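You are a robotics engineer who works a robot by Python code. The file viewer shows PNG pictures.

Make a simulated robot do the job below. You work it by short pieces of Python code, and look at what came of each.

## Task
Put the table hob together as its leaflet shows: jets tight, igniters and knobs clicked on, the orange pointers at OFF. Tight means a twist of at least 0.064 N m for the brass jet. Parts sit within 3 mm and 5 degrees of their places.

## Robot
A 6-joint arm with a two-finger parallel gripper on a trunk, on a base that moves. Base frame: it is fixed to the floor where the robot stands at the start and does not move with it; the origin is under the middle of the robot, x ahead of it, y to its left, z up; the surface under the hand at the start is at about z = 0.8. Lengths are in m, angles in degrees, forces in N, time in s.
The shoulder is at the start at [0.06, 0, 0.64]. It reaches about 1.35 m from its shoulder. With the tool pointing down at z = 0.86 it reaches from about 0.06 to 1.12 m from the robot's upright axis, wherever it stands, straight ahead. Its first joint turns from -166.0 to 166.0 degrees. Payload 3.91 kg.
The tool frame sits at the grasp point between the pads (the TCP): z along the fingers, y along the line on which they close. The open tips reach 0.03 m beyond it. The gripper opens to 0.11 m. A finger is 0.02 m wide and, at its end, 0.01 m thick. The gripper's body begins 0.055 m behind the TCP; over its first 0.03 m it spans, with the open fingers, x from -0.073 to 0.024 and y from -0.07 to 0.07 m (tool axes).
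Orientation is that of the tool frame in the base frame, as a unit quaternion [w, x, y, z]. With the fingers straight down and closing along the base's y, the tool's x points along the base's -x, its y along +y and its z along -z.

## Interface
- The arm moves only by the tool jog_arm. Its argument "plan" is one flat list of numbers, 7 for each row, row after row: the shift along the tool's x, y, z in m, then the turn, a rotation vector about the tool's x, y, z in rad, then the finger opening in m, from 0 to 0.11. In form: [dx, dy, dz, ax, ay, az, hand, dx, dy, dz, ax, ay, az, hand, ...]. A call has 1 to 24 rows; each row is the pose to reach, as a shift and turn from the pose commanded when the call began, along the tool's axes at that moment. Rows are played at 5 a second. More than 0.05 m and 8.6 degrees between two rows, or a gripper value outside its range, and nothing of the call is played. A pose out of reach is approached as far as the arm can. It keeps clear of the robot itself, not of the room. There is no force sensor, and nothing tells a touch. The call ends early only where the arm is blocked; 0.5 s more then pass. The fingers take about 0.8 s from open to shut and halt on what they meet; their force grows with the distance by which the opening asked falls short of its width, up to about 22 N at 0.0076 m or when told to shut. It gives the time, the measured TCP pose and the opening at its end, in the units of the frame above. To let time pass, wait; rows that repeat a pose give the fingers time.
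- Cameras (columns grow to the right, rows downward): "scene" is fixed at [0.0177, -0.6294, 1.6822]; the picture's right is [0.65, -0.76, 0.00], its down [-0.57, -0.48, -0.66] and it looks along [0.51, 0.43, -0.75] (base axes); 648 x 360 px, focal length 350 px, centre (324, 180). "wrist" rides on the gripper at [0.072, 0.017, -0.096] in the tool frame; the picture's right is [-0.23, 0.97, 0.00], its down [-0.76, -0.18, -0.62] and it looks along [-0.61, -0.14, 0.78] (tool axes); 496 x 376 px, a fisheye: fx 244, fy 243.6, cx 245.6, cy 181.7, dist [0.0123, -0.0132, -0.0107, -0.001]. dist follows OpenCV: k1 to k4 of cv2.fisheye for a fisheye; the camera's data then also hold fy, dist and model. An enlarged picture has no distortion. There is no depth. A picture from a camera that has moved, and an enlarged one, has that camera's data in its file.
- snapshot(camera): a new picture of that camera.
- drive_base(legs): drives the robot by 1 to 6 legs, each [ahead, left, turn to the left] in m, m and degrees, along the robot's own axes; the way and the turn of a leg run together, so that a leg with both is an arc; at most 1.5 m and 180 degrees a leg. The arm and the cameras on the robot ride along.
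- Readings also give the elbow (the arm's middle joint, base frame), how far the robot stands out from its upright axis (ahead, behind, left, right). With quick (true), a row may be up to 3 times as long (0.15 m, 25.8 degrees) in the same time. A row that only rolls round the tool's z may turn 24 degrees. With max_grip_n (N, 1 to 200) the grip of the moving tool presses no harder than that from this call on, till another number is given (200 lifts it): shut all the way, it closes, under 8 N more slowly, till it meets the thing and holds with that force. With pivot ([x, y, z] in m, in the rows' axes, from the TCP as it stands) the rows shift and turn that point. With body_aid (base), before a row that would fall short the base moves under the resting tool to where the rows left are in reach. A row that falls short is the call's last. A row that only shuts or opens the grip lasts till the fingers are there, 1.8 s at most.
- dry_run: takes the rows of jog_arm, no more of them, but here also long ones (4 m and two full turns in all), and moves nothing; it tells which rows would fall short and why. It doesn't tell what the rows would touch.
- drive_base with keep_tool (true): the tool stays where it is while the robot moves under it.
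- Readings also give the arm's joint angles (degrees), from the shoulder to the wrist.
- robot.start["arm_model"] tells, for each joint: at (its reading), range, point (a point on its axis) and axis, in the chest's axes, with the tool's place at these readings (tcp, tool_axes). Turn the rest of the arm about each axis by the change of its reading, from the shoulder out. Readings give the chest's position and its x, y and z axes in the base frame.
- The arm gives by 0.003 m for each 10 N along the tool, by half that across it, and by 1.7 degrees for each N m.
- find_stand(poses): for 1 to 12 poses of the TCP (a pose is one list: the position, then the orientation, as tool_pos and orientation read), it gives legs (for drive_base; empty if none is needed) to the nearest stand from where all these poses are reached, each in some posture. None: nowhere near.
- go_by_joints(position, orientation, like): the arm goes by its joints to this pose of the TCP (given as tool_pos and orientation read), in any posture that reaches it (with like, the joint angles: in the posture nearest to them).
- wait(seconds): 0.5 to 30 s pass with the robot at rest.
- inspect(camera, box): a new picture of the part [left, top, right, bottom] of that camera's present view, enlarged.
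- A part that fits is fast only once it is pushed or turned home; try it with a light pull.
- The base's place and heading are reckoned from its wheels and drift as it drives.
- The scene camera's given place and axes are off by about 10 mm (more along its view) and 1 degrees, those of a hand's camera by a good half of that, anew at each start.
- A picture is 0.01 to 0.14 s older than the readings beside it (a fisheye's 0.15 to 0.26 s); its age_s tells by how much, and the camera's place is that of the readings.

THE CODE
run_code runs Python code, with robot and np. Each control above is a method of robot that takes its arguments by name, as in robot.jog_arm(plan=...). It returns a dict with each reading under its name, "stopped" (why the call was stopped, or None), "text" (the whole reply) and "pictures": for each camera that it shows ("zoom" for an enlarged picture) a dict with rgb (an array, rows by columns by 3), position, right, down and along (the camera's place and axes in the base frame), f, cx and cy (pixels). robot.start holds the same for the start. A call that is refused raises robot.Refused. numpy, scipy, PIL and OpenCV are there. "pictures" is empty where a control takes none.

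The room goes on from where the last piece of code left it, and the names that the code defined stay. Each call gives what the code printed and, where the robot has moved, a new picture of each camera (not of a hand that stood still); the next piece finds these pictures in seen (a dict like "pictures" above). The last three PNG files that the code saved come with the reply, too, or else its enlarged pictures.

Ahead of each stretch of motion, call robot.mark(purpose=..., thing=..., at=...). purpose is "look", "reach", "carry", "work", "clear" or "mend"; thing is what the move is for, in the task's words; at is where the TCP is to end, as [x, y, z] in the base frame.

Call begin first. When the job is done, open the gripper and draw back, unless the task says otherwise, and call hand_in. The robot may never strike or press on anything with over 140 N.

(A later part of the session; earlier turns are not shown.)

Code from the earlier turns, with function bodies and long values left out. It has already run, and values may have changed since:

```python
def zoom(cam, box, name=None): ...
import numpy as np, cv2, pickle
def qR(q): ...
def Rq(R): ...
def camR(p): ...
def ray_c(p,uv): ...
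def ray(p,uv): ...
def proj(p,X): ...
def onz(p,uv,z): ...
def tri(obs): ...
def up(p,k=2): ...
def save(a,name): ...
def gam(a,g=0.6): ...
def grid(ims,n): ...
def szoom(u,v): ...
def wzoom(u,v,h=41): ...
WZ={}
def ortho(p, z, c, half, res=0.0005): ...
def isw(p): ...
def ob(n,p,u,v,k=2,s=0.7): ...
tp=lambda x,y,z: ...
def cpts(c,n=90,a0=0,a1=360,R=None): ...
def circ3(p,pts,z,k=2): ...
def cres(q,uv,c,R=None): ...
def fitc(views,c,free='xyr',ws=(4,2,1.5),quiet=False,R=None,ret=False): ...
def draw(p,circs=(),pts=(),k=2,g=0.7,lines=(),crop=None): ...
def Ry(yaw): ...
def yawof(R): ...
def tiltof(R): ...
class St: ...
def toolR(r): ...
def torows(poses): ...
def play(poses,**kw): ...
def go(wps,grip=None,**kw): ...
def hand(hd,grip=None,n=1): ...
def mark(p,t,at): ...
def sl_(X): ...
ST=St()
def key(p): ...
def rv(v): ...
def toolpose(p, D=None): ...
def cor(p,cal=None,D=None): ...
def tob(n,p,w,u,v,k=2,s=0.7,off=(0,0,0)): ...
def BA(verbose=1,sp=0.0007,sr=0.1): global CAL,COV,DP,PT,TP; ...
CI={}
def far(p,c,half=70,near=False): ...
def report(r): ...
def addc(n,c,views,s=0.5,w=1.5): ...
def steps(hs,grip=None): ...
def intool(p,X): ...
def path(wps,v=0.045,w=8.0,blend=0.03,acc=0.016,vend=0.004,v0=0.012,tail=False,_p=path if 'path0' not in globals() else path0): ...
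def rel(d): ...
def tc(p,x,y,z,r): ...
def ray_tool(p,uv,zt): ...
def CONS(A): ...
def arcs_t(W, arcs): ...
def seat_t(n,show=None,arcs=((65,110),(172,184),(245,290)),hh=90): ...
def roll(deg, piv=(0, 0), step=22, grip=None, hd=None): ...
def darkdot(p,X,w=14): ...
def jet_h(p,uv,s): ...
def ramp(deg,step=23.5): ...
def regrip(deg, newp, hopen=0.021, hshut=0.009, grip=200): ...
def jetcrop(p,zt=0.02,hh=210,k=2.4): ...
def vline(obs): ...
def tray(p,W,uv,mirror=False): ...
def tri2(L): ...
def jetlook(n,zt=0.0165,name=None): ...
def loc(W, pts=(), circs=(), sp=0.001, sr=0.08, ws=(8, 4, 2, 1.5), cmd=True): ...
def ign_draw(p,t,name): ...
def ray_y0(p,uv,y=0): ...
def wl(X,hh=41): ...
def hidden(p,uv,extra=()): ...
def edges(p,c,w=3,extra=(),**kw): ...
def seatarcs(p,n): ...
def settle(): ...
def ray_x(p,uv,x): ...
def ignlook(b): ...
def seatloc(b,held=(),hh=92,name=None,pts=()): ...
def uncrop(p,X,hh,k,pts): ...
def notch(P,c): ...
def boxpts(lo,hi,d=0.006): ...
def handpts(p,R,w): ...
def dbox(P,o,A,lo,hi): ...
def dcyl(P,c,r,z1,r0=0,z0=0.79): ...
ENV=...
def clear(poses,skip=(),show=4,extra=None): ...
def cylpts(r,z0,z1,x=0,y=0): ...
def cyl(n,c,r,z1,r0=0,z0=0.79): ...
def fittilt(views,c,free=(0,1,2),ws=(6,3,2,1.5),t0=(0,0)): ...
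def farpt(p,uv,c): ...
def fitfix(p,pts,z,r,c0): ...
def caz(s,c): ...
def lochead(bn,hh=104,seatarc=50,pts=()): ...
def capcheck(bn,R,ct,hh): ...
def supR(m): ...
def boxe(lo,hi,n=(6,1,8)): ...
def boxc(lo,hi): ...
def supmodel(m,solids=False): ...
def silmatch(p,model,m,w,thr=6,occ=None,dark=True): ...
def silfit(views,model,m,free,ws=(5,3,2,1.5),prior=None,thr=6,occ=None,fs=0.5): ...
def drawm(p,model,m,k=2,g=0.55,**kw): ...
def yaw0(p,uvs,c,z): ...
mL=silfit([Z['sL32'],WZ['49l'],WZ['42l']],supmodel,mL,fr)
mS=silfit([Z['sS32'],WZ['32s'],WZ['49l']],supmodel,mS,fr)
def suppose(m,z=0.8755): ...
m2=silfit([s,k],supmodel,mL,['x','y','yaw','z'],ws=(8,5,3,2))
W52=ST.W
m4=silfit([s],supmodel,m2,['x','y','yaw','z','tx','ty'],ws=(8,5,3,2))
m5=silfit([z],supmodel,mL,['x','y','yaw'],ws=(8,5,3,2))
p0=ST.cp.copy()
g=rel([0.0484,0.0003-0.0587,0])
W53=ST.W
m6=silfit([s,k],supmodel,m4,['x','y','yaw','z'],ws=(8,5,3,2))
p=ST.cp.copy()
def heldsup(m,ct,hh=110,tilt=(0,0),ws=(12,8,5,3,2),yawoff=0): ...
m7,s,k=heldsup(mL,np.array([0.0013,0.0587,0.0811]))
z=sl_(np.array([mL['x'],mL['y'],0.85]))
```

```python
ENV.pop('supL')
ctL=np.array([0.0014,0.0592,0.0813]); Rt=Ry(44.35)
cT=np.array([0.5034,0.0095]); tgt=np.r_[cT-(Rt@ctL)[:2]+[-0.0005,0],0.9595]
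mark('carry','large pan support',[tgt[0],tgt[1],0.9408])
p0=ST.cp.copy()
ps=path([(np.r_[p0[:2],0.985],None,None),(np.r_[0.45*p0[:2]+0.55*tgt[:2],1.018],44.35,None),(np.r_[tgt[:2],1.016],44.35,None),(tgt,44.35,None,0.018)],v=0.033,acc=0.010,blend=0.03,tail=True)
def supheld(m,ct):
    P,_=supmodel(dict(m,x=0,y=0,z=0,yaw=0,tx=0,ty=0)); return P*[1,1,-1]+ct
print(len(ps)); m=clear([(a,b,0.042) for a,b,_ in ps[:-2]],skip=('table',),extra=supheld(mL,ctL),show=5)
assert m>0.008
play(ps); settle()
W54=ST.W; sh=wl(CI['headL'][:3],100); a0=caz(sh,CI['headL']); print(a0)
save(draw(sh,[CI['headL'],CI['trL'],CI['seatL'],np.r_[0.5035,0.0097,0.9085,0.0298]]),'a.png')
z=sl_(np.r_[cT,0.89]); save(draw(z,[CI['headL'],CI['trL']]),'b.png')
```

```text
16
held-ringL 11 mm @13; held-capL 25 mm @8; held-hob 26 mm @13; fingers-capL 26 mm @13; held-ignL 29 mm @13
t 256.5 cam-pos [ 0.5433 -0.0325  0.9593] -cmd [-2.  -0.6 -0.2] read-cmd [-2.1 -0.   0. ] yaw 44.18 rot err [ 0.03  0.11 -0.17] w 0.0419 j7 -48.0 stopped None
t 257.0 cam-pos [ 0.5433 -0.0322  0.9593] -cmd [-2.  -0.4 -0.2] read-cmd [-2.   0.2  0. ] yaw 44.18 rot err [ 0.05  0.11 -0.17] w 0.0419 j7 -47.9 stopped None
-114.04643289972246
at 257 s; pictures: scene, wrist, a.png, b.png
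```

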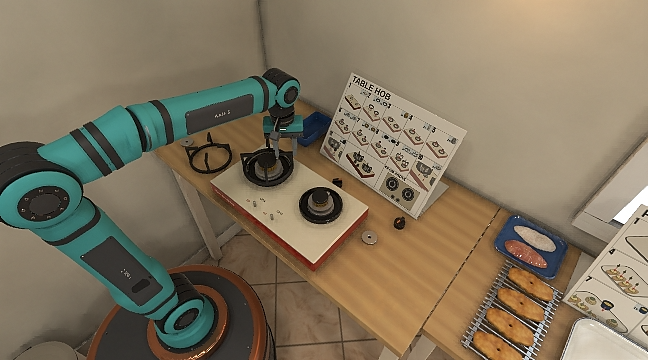

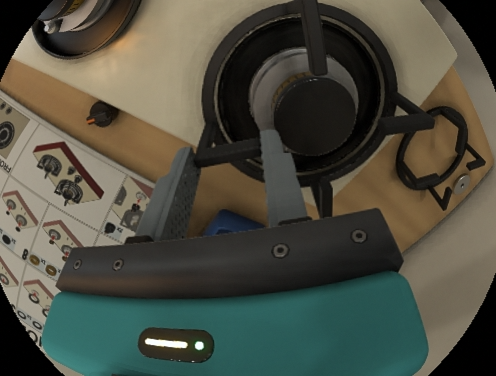

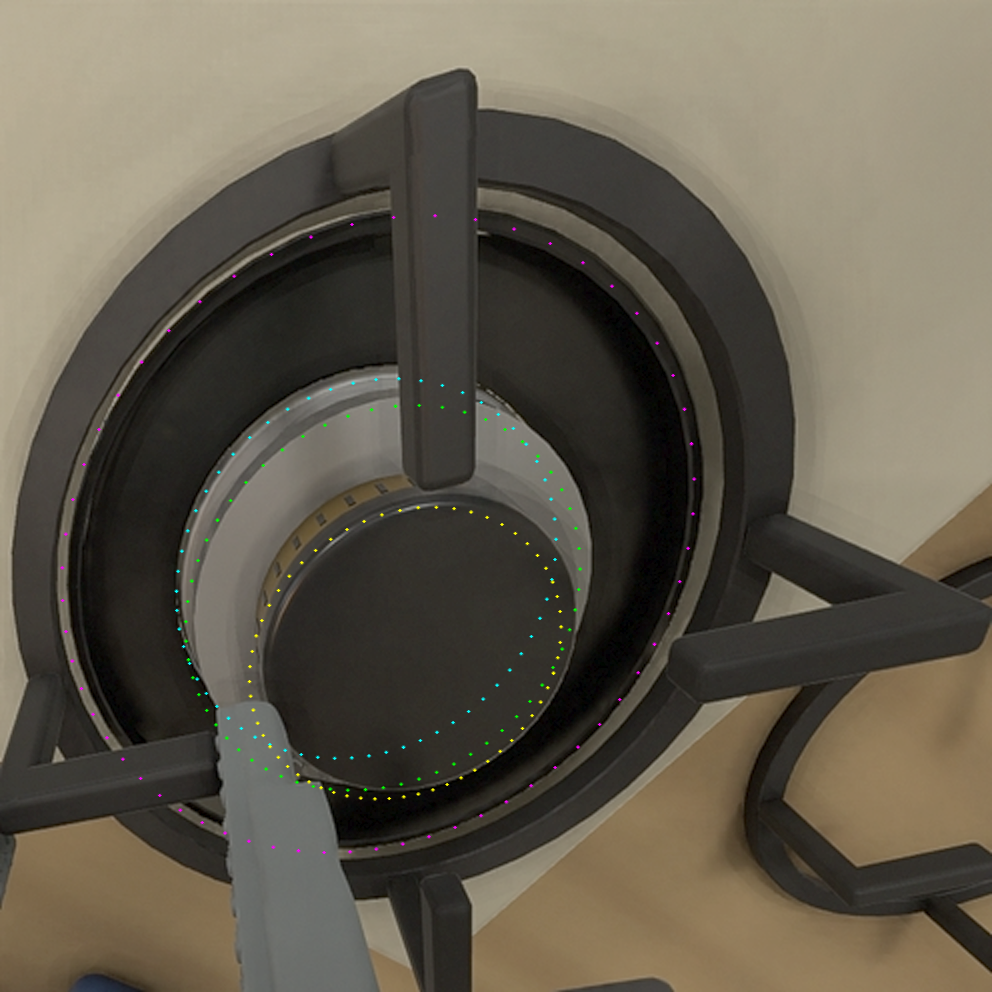

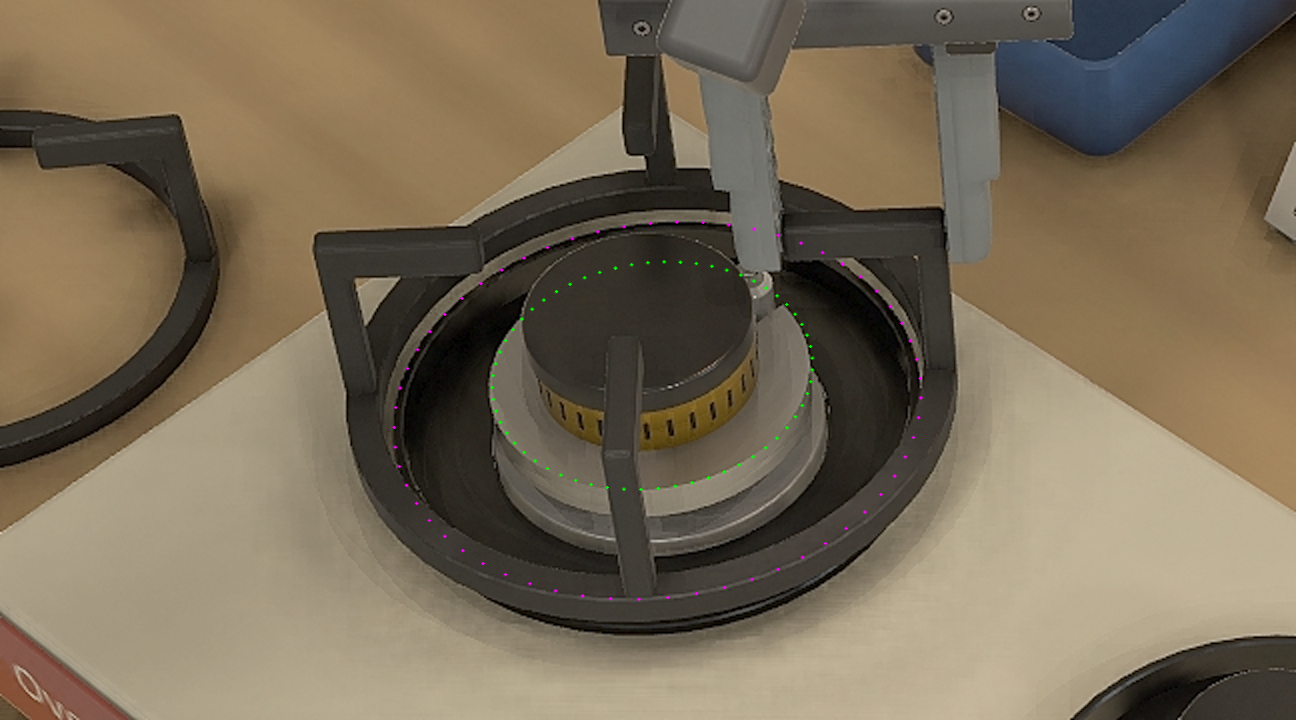

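```python
def locsup(bn,sh,cap,ws=(9,5,3,2,1.5)):
    a0=caz(sh,CI['head'+bn])
    loc(ST.W,[],[(sh,CI['head'+bn],dict(arcs=((a0-55,a0-28),(a0+5,a0+70),(a0-120,a0-60)),sign=0)),(sh,cap,dict(arcs=((a0+110,a0+250),),sign=0))],ws=ws,sp=0.002)
capLp=np.array([0.5035,0.0097,0.9085,0.0298])
locsup('L',sh,capLp)
T,R=toolpose(W54); c=T+R@ctL
s=wl(c+[0,0,0.02],110); k=wl(T-[0,0,0.025],70)
def occ_dark(q,u,P): return np.zeros(len(u),bool)
m8=silfit([s,k],supmodel,dict(mL,x=c[0],y=c[1],z=c[2],yaw=np.radians(yawof(R)-0.1)),['x','y','yaw','z','tx','ty'],ws=(3,2,1.5),thr=12)
print(intool(W54,[m8['x'],m8['y'],m8['z']]),c)
a0=caz(sh,CI['headL'])
tr=fitc([(sh,dict(arcs=((a0-170,a0-35),(a0+5,a0+55),(a0+110,a0+200)),sign=1,thr=8))],CI['trL']+[0,0,0,0.0004],'xyr',ws=(3,2,1.5))
im=drawm(sh,supmodel,m8,circs=[CI['headL'],tr,capLp]); save(im,'a.png')
m9=silfit([z],supmodel,m8,['x','y'],ws=(3,2,1.5),thr=12)
save(drawm(z,supmodel,m8,circs=[CI['headL'],tr]),'b.png')
```

```text
loc: actual-cmd mm [ 0.6  -1.1  -0.52] corr rot [0.02 0.02 0.06] cost 18.4 n [44, 42]
{'x': 0.5033, 'y': 0.0085, 'yaw': 44.07, 'z': 0.8778, 'tx': 0.04, 'ty': -0.02} n [164, 28] med 0.37 inl 0.87
[0.0015 0.0592 0.0814] [0.5034 0.0086 0.8778]
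[0.5043 0.0092 0.8739 0.0695] n 78 med px 0.12 inl 1.00
{'x': 0.5027, 'y': 0.009} n [145] med 0.28 inl 0.92
at 257 s; pictures: a.png, b.png
```

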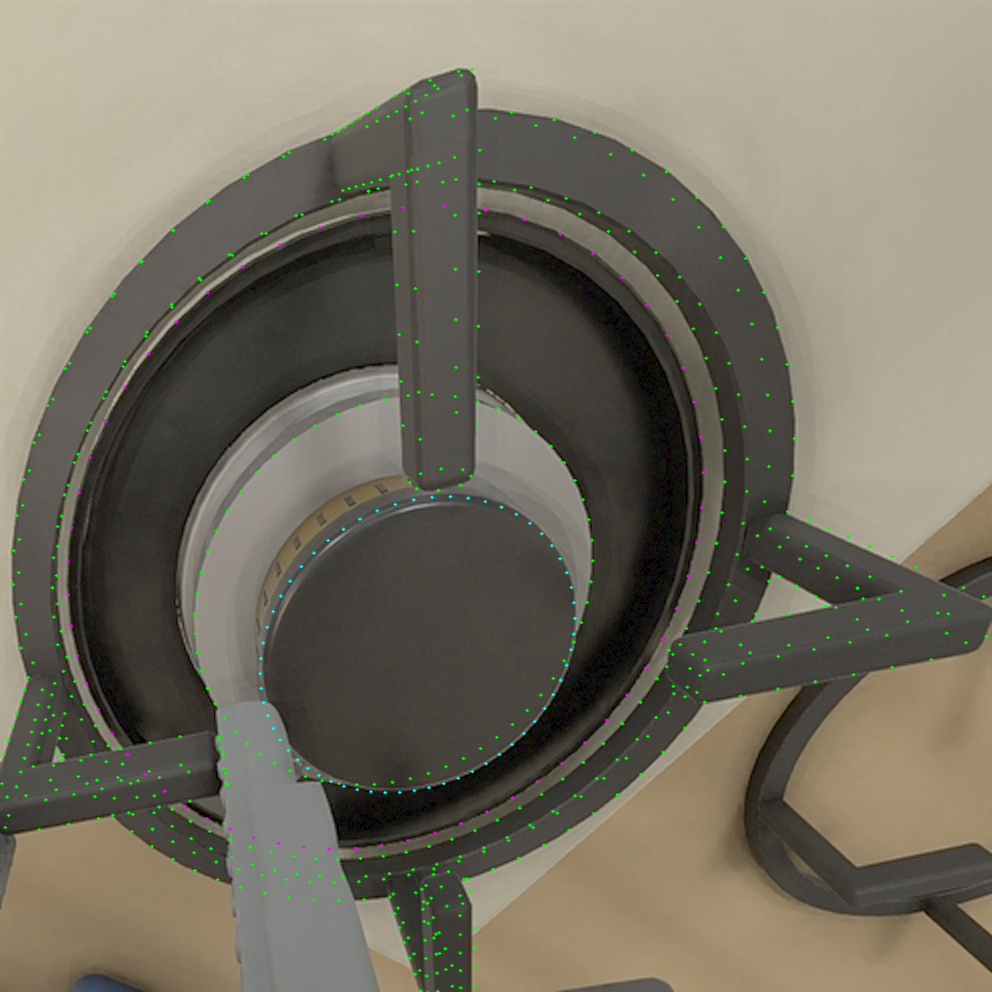

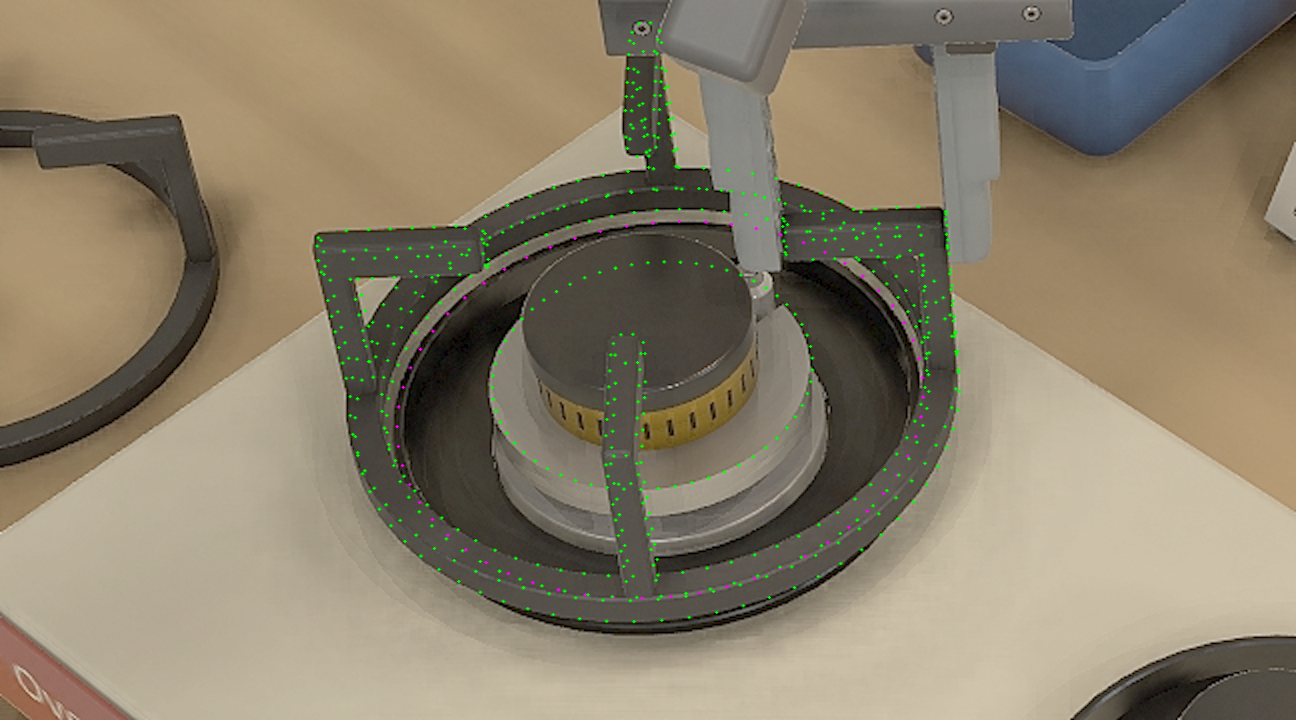

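```python
b=ST.cp+[0.0006,0.0007,0]
play([(b+[0,0,dz],ST.cR,ST.h) for dz in (-0.001,-0.005,-0.010,-0.0145,-0.017,-0.0177,-0.0178)])
W55=ST.W; sh=wl(CI['headL'][:3],104); locsup('L',sh,capLp)
T,R=toolpose(W55); c=T+R@ctL
s=wl(c+[0,0,0.02],110); k=wl(T-[0,0,0.025],70)
m8=silfit([s,k],supmodel,dict(mL,x=c[0],y=c[1],z=c[2],yaw=np.radians(yawof(R)-0.1)),['x','y','yaw','z','tx','ty'],ws=(3,2,1.5),thr=12)
print(intool(W55,[m8['x'],m8['y'],m8['z']]),c)
z=sl_(np.r_[cT,0.89])
save(drawm(sh,supmodel,m8,circs=[CI['headL'],tr,capLp]),'a.png'); save(draw(z),'b.png')
```

```text
t 258.5 cam-pos [ 0.5449 -0.0321  0.942 ] -cmd [-1.  -1.   0.3] read-cmd [-0.6  0.1  2.3] yaw 44.16 rot err [ 0.05  0.05 -0.19] w 0.0419 j7 -47.8 stopped None
loc: actual-cmd mm [ 0.92 -0.65  0.94] corr rot [0.02 0.05 0.07] cost 17.2 n [46, 42]
{'x': 0.5044, 'y': 0.0093, 'yaw': 44.05, 'z': 0.8618, 'tx': 0.11, 'ty': 0.05} n [107, 17] med 0.20 inl 0.92
[0.0017 0.0589 0.081 ] [0.5044 0.0097 0.8615]
at 259 s; pictures: scene, wrist, a.png, b.png
```

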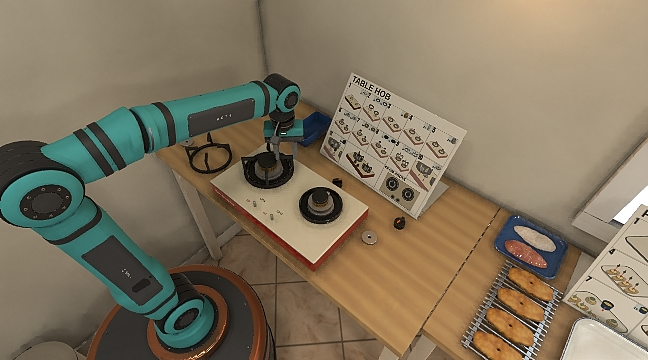

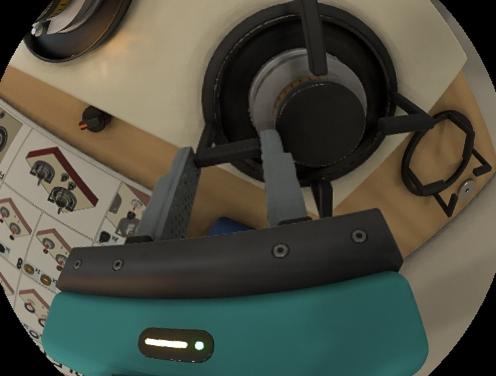

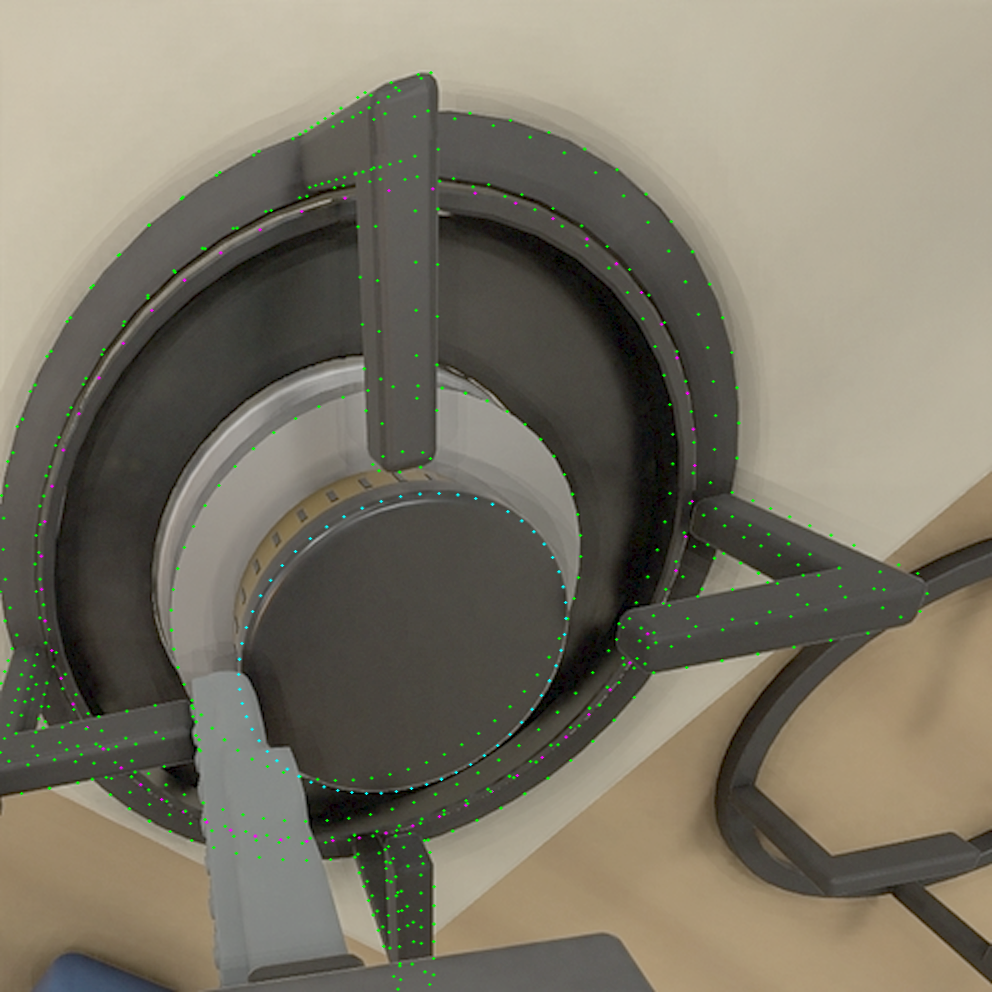

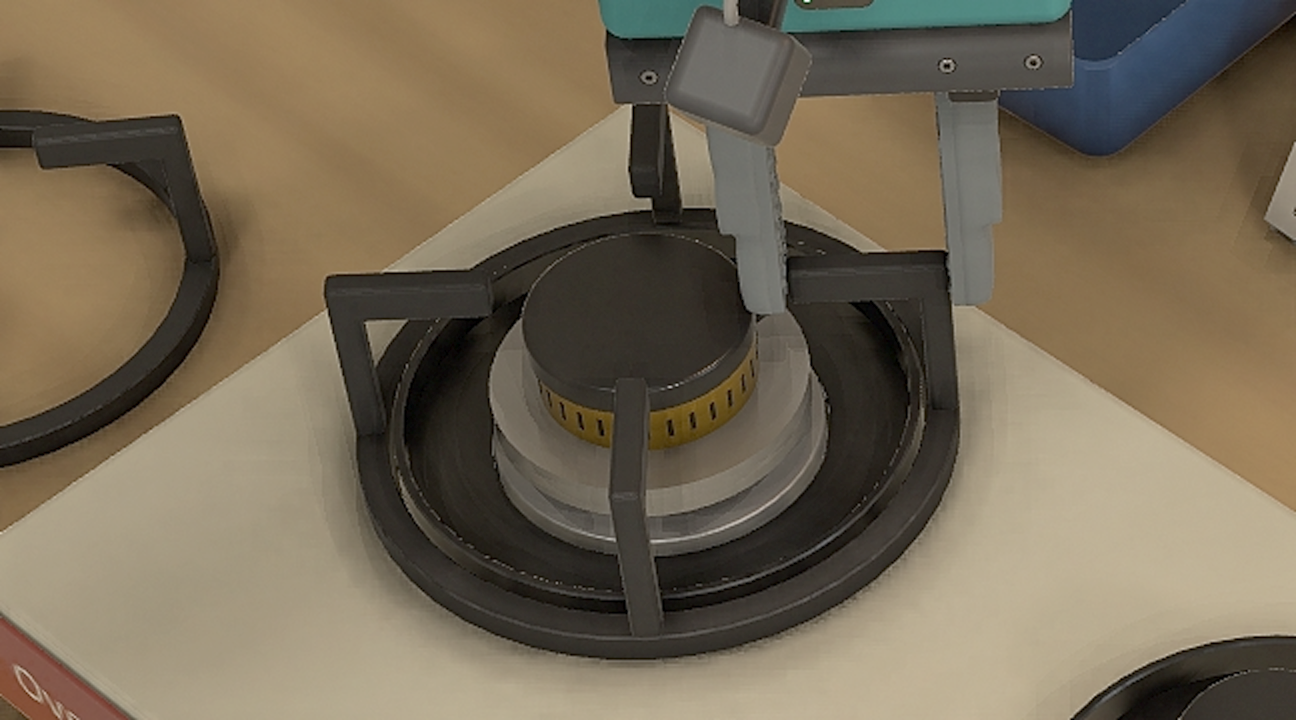

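```python
p=ST.cp+[-0.0006,0,-0.0009]
play([(p,ST.cR,ST.h)])
mark('clear','large pan support',p+[0,0,0.03])
hand(0.0475)
cyl('supL2',cT,0.080,0.9205)
aS=mS['yaw']-np.pi/2; yS=np.degrees(mS['yaw']); g=np.array([mS['x']+0.0528*np.cos(aS)-0.0005,mS['y']+0.0528*np.sin(aS)+0.0007,0.8810]); print(g,yS)
mark('reach','small pan support',g)
ps=path([(p+[0,0,0.035],None,0.0475),([0.505,0.12,0.975],yS,0.058),(g+[0.001,-0.005,0.06],yS,0.058),(g+[0,0,0.022],yS,0.058),(g,yS,0.058,0.013)],v=0.045,blend=0.03,tail=True)
print(len(ps)); m=clear(ps[2:],skip=('table','supS'),show=5)
assert m>0.01
play(ps); settle()
W56=ST.W; s=wl(np.array([mS['x'],mS['y'],0.82]),105); k=wl(g-[0,0,0.025],70)
n1=silfit([s,k],supmodel,mS,['x','y','yaw','z'],ws=(12,8,5,3,2)); print(intool(W56,[n1['x'],n1['y'],n1['z']]), yawof(toolpose(W56)[1]))
z=sl_(np.r_[cT,0.89]); pl=silfit([z],supmodel,dict(m8,z=0.8595,tx=0,ty=0),['x','y','yaw'],ws=(3,2,1.5),thr=12)
save(drawm(s,supmodel,n1),'a.png'); save(drawm(z,supmodel,pl,circs=[capLp]),'b.png')
```

```text
t 259.0 cam-pos [ 0.545  -0.0323  0.9401] -cmd [-0.3 -1.1 -0.7] read-cmd [-1.1  1.9  0.3] yaw 44.16 rot err [-0.03  0.02 -0.19] w 0.0419 j7 -47.8 stopped None
t 259.5 cam-pos [ 0.5444 -0.0313  0.9411] -cmd [-0.9 -0.1  0.3] read-cmd [-1.6  1.6 -1.1] yaw 44.12 rot err [ 0.12  0.09 -0.23] w 0.0476 j7 -47.8 stopped None
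[0.4844 0.2208 0.881 ] 48.55875523790239
12
fingers-supL2 22 mm @2; fingers-capL 36 mm @0; fingers-crL 45 mm @0; fingers-ignL 48 mm @0; fingers-hubL 55 mm @0
t 263.0 cam-pos [0.4826 0.221  0.8807] -cmd [-1.8  0.2 -0.3] read-cmd [-2.7 -0.1  0. ] yaw 48.39 rot err [ 0.25  0.02 -0.17] w 0.0575 j7 -20.8 stopped None
t 263.5 cam-pos [0.4827 0.2209 0.8805] -cmd [-1.7  0.2 -0.5] read-cmd [-2.7 -0.1 -0.1] yaw 48.39 rot err [ 0.24  0.03 -0.17] w 0.0575 j7 -20.8 stopped None
{'x': 0.4447, 'y': 0.2556, 'yaw': 48.42, 'z': 0.7998} n [151, 39] med 0.39 inl 0.82
[-0.0005  0.0511  0.0809] 48.39316208672959
{'x': 0.5033, 'y': 0.0101, 'yaw': 44.05} n [143] med 0.30 inl 0.91
at 263 s; pictures: scene, wrist, a.png, b.png
```

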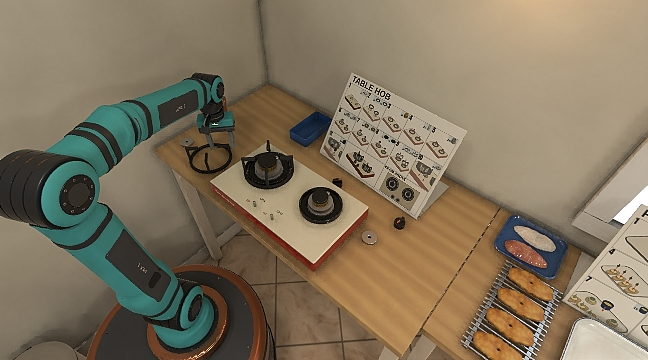

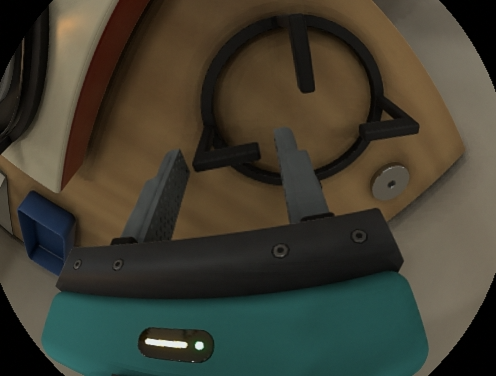

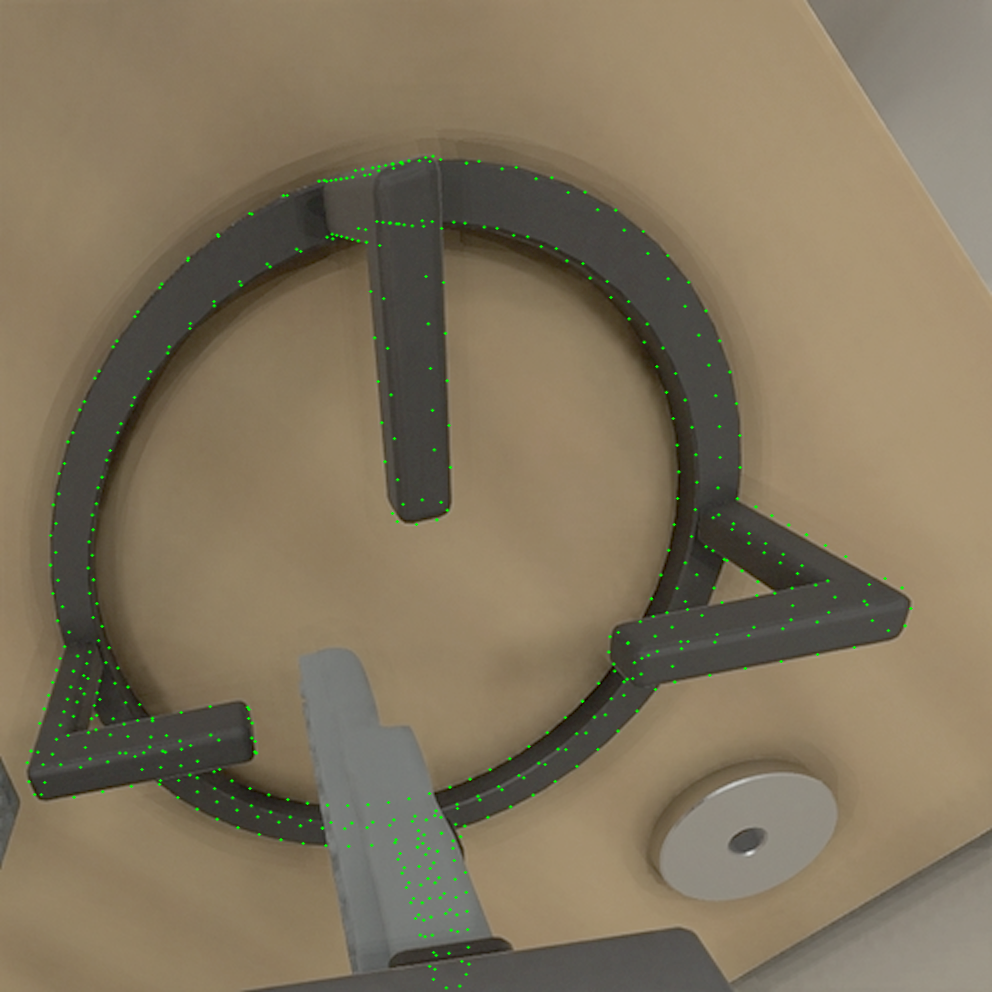

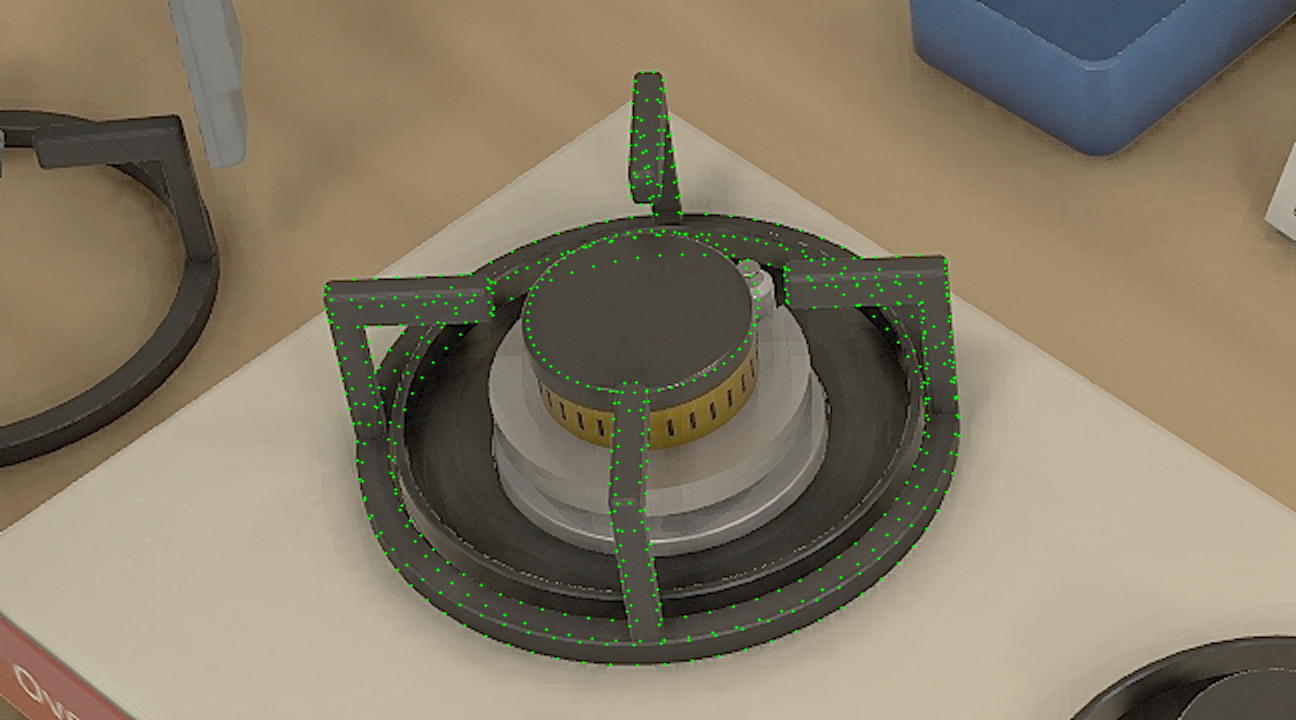

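```python
WZ['56d']=wl(PT['discL'],26)
p=rel([0,-0.0017,0])
play([(p,ST.cR,0.048),(p,ST.cR,0.040),(p,ST.cR,0.032)]); print(ST.w); ENV.pop('supS')
ctS=np.array([-0.0004,0.0531,0.0812]); Rt=Ry(44.4)
cR_=np.array([0.5012,-0.2104]); tgt=np.r_[cR_-(Rt@ctS)[:2]+[-0.0007,0.0008],0.9600]
mark('carry','small pan support',[tgt[0],tgt[1],0.9408])
p0=ST.cp.copy()
ps=path([(np.r_[p0[:2],1.012],None,None),(np.r_[0.7*p0[:2]+0.3*tgt[:2],1.03],46,None),(np.r_[0.15*p0[:2]+0.85*tgt[:2],1.03],44.4,None),(np.r_[tgt[:2],1.016],44.4,None),(tgt,44.4,None,0.018)],v=0.038,acc=0.011,blend=0.03,v0=0.006,tail=True)
print(len(ps)); m=clear([(a,b,0.042) for a,b,_ in ps[1:-2]],skip=('table',),extra=supheld(mS,ctS),show=5)
assert m>0.008
play(ps); settle()
W57=ST.W; sh=wl(CI['headR'][:3],96); capRp=np.array([0.4998,-0.2098,0.9085,0.0238])
locsup('R',sh,capRp)
T,R=toolpose(W57); c=T+R@ctS
s=wl(c+[0,0,0.02],104); k=wl(T-[0,0,0.025],70)
n2=silfit([s,k],supmodel,dict(mS,x=c[0],y=c[1],z=c[2],yaw=np.radians(yawof(R))),['x','y','yaw','z','tx','ty'],ws=(5,3,2,1.5),thr=12)
print(intool(W57,[n2['x'],n2['y'],n2['z']]),c)
a0=caz(sh,CI['headR'])
trR=fitc([(sh,dict(arcs=((a0-170,a0-35),(a0+5,a0+55),(a0+110,a0+200)),sign=1,thr=8))],CI['trR'],'xyr',ws=(3,2,1.5))
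save(drawm(sh,supmodel,n2,circs=[CI['headR'],trR,capRp]),'a.png')
z=sl_(np.r_[cR_,0.89]); save(drawm(z,supmodel,n2,circs=[CI['headR'],trR]),'b.png')
```

```text
t 264.5 cam-pos [0.4853 0.2197 0.8804] -cmd [-0.3  0.1 -0.6] read-cmd [-1.9  0.7 -0.2] yaw 48.34 rot err [ 0.15  0.04 -0.22] w 0.0419 j7 -21.0 stopped None
0.0419
23
held-ringR 12 mm @19; held-supL2 26 mm @6; held-hob 27 mm @19; fingers-capR 27 mm @19; held-capR 28 mm @19
t 270.0 cam-pos [ 0.5359 -0.2494  0.959 ] -cmd [-1.4 -1.6 -1. ] read-cmd [-2.   0.5  0.5] yaw 44.33 rot err [-0.04 -0.14 -0.07] w 0.0419 j7 -71.9 stopped None
t 270.5 cam-pos [ 0.536  -0.2495  0.959 ] -cmd [-1.4 -1.7 -1. ] read-cmd [-1.9  0.5  0.5] yaw 44.33 rot err [-0.03 -0.13 -0.07] w 0.0419 j7 -71.9 stopped None
loc: actual-cmd mm [ 0.15 -0.76 -0.24] corr rot [0.03 0.09 0.01] cost 6.0 n [45, 40]
{'x': 0.5007, 'y': -0.2108, 'yaw': 44.32, 'z': 0.879, 'tx': 0.08, 'ty': -0.32} n [162, 29] med 0.35 inl 0.85
[-0.      0.0528  0.0807] [ 0.5008 -0.2103  0.8785]
[ 0.5011 -0.2111  0.8739  0.0637] n 73 med px 0.10 inl 0.97
at 270 s; pictures: scene, wrist, a.png, b.png
```

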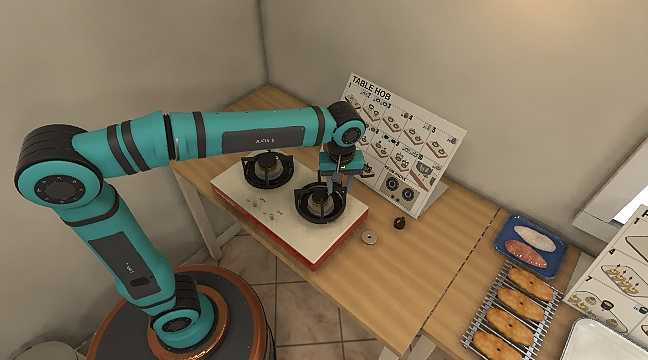

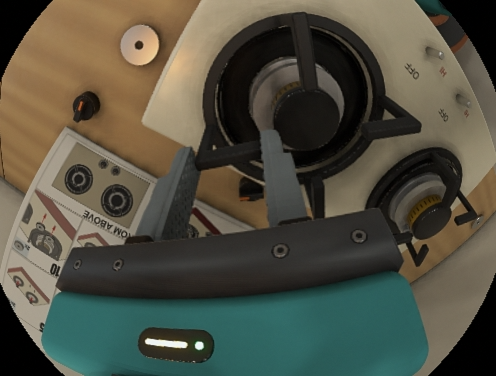

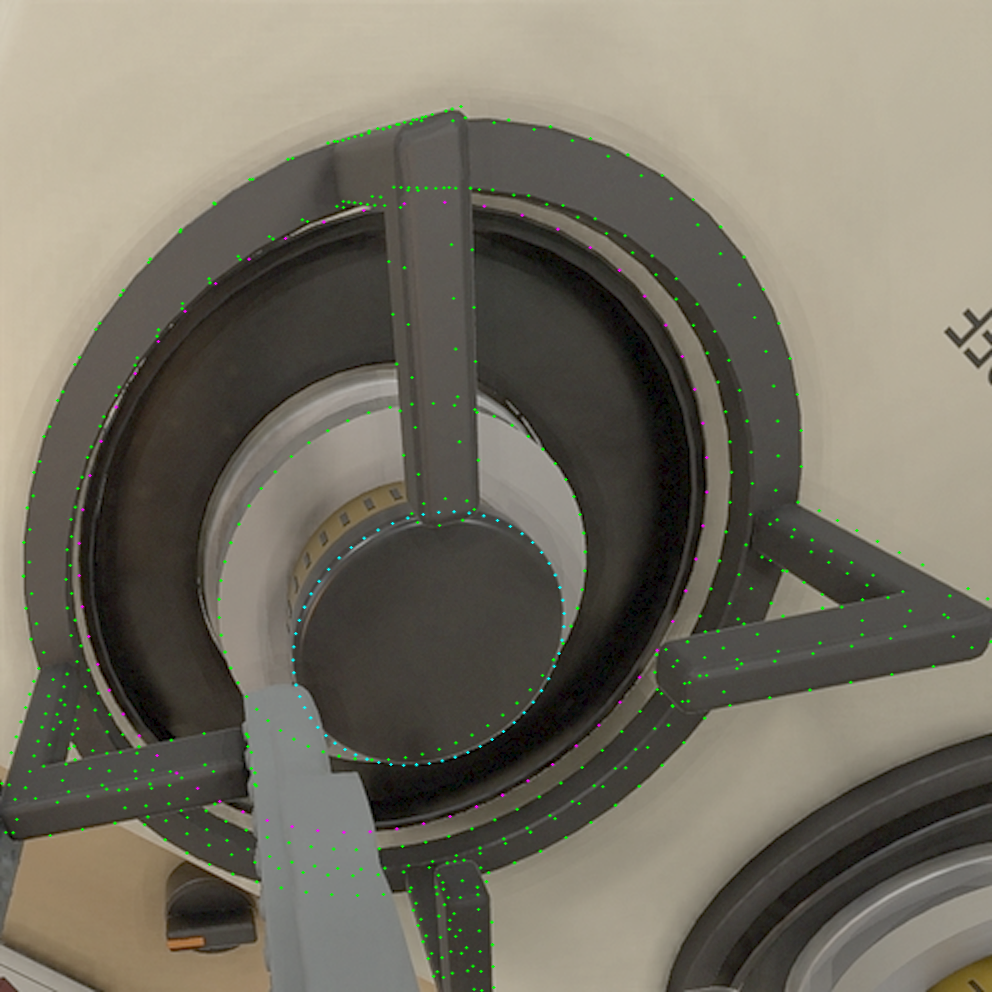

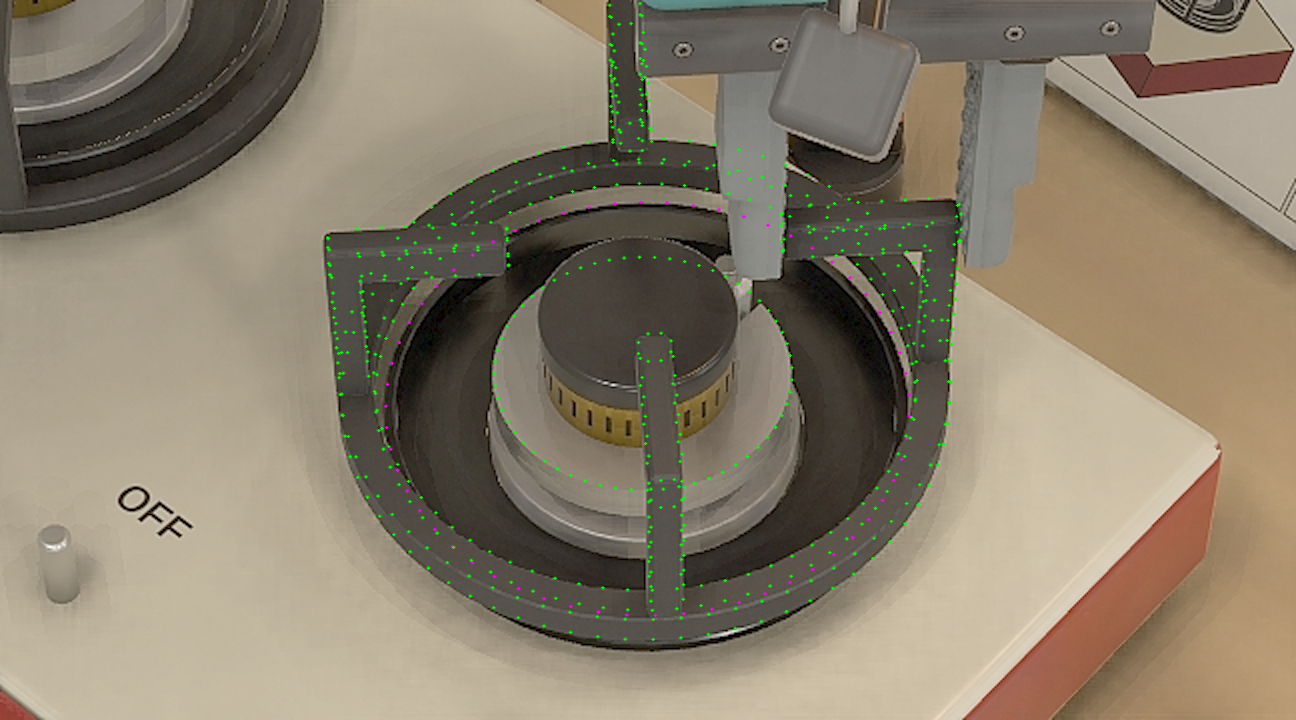

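```python
WZ['57d']=wl(PT['discR'],28); WZ['57kA']=wl(np.array([0.635,-0.4065,0.815]),24); WZ['57kB']=wl(np.array([0.64,-0.165,0.815]),24); WZ['57sp']=wl(np.array([0.385,-0.10,0.87]),48)
b=ST.cp+[0.0001,-0.0001,0]
play([(b+[0,0,dz],ST.cR,ST.h) for dz in (-0.0015,-0.006,-0.011,-0.0155,-0.018,-0.0188,-0.019)])
W58=ST.W; sh=wl(CI['headR'][:3],100); locsup('R',sh,capRp)
T,R=toolpose(W58); c=T+R@ctS
s=wl(c+[0,0,0.02],104); k=wl(T-[0,0,0.025],70)
n3=silfit([s,k],supmodel,dict(mS,x=c[0],y=c[1],z=c[2],yaw=np.radians(yawof(R))),['x','y','yaw','z','tx','ty'],ws=(3,2,1.5),thr=12)
print(intool(W58,[n3['x'],n3['y'],n3['z']]),c)
z=sl_(np.r_[cR_,0.89]); save(draw(z),'b.png')
save(grid([draw(WZ['57d'],[CI['dRo']],k=1),draw(WZ['57kA'],k=1),draw(WZ['57kB'],k=1),draw(WZ['57sp'],[],[PT['spL'],PT['spR']],k=1)],2),'a.png')
```

```text
t 271.9 cam-pos [ 0.5376 -0.2474  0.9407] -cmd [ 0.1  0.5 -0.3] read-cmd [-1.4  1.1 -0.2] yaw 44.55 rot err [0.02 0.1  0.15] w 0.0419 j7 -71.9 stopped None
loc: actual-cmd mm [ 0.5  -1.15  0.41] corr rot [ 0.01 -0.03 -0.1 ] cost 3.3 n [48, 41]
{'x': 0.5009, 'y': -0.2113, 'yaw': 44.4, 'z': 0.8609, 'tx': 0.14, 'ty': -0.18} n [123, 19] med 0.21 inl 0.92
[0.     0.0528 0.0806] [ 0.501  -0.2108  0.8603]
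at 272 s; pictures: scene, wrist, b.png, a.png
```

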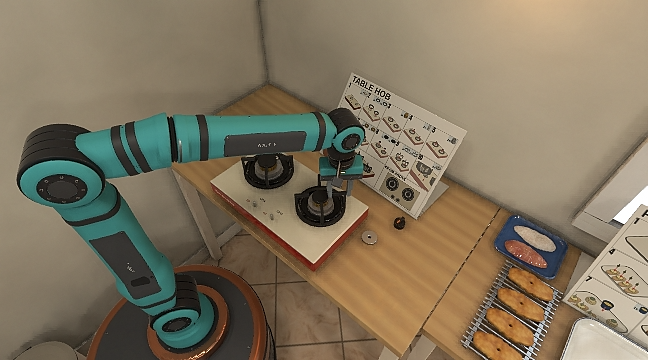

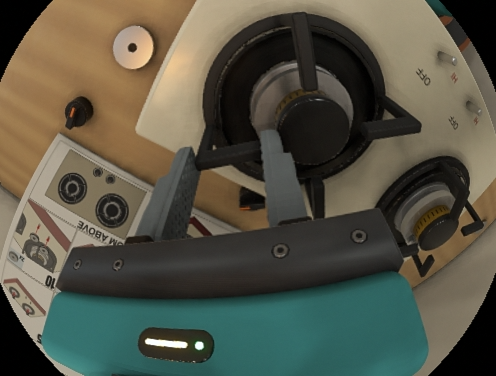

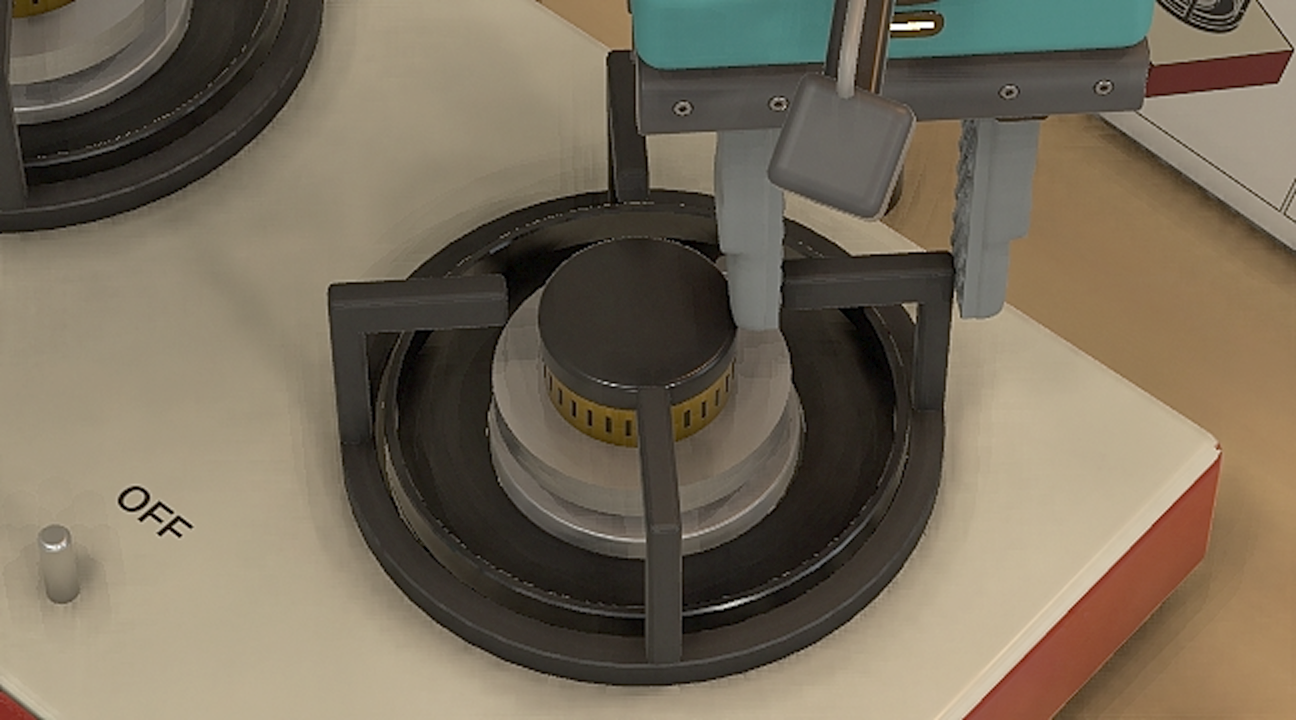

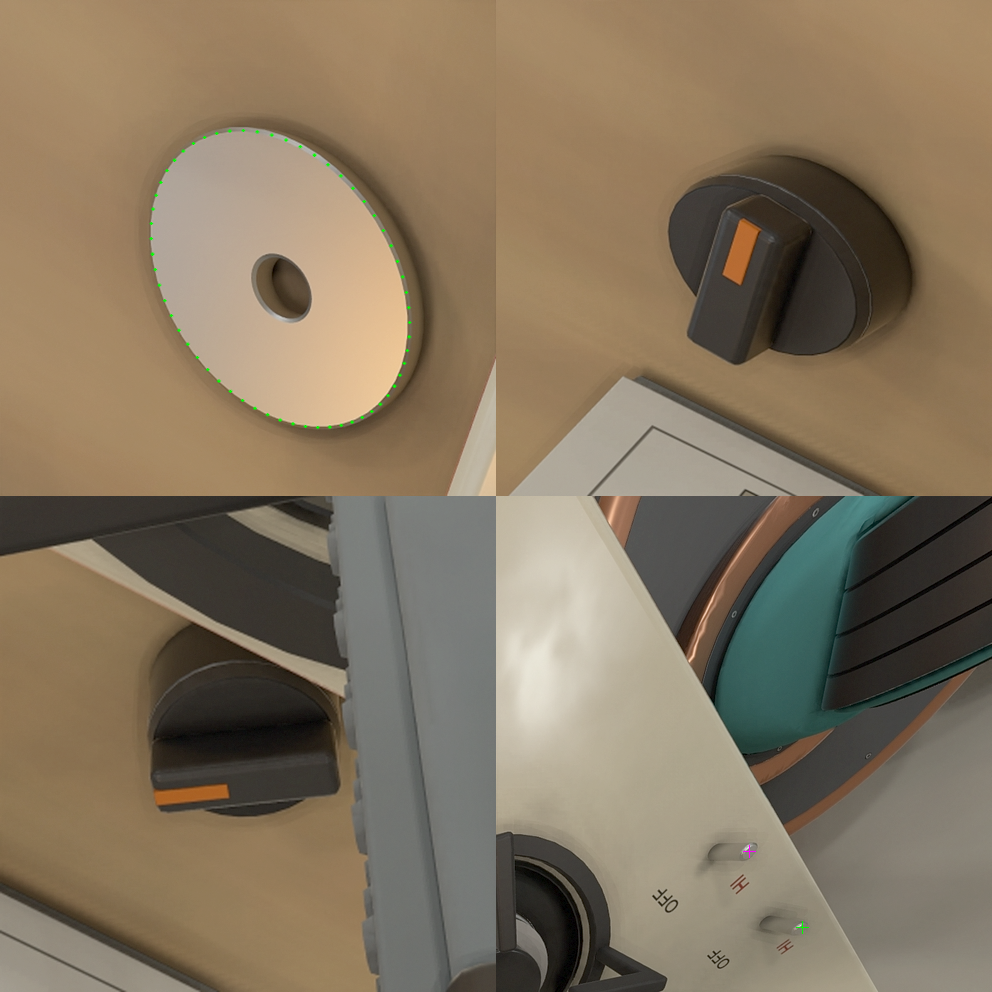

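```python
p=ST.cp+[0,0.0006,-0.0004]
play([(p,ST.cR,ST.h)])
mark('clear','small pan support',p+[0,0,0.03])
hand(0.0475)
def supenv(m,c,yaw):
    o=np.r_[c[:2],0.8595]
    def f(P):
        d=dcyl(P,o,m['Ro'],0.8675)
        for q in range(4):
            A=rv([0,0,np.radians(yaw+90*q)]); d=np.minimum(d,dbox(P,o,A,[m['Ra'],-0.004,0],[m['Ro'],0.004,0.061]))
        return d
    return f
ENV.pop('supL2'); ENV['supL']=supenv(mL,cT,44.05); ENV['supS']=supenv(mS,np.array([0.5009,-0.2107]),44.4)
d=CI['dRo']
for y in (-90,-75,-60,-50,-40,-20,100,120,140):
    print(y,end=' '); clear([(np.r_[d[:2],z],Ry(y),0.058) for z in (0.8315,0.85,0.87,0.9)],skip=('table',))
```

```text
t 272.4 cam-pos [ 0.5374 -0.247   0.9407] -cmd [-0.1  0.3  0.1] read-cmd [-1.7  0.9  0.2] yaw 44.55 rot err [0.   0.04 0.15] w 0.0419 j7 -71.9 stopped None
t 273.6 cam-pos [ 0.5378 -0.2473  0.9402] -cmd [ 0.3 -0.  -0.4] read-cmd [-0.2  1.3 -1.8] yaw 44.59 rot err [0.13 0.03 0.19] w 0.0476 j7 -71.9 stopped None
-90 camera-supS 6 mm @0; fingers-knobA 22 mm @0; body-hob 34 mm @0; fingers-hob 35 mm @0
-75 camera-supS 6 mm @0; fingers-hob 23 mm @0; body-hob 28 mm @0; fingers-knobA 29 mm @0
-60 fingers-hob 13 mm @0; camera-supS 16 mm @0; body-hob 27 mm @0; camera-capR 33 mm @0
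-50 fingers-hob 8 mm @0; body-hob 27 mm @0; camera-supS 32 mm @0; camera-capR 34 mm @0
-40 fingers-hob 3 mm @0; body-hob 27 mm @0; camera-supS 29 mm @0; body-supS 41 mm @0
-20 fingers-hob -1 mm @0; body-hob 27 mm @0; camera-supS 31 mm @0; body-supS 32 mm @0
100 housing-supS -4 mm @0; housing-headR 7 mm @0; housing-ringR 10 mm @0; housing-capR 19 mm @0
120 housing-headR 0 mm @0; housing-supS 4 mm @0; housing-ringR 10 mm @0; housing-capR 13 mm @0
140 fingers-hob 3 mm @0; housing-ringR 10 mm @0; housing-supS 11 mm @0; housing-headR 15 mm @0
at 274 s; pictures: scene, wrist
```

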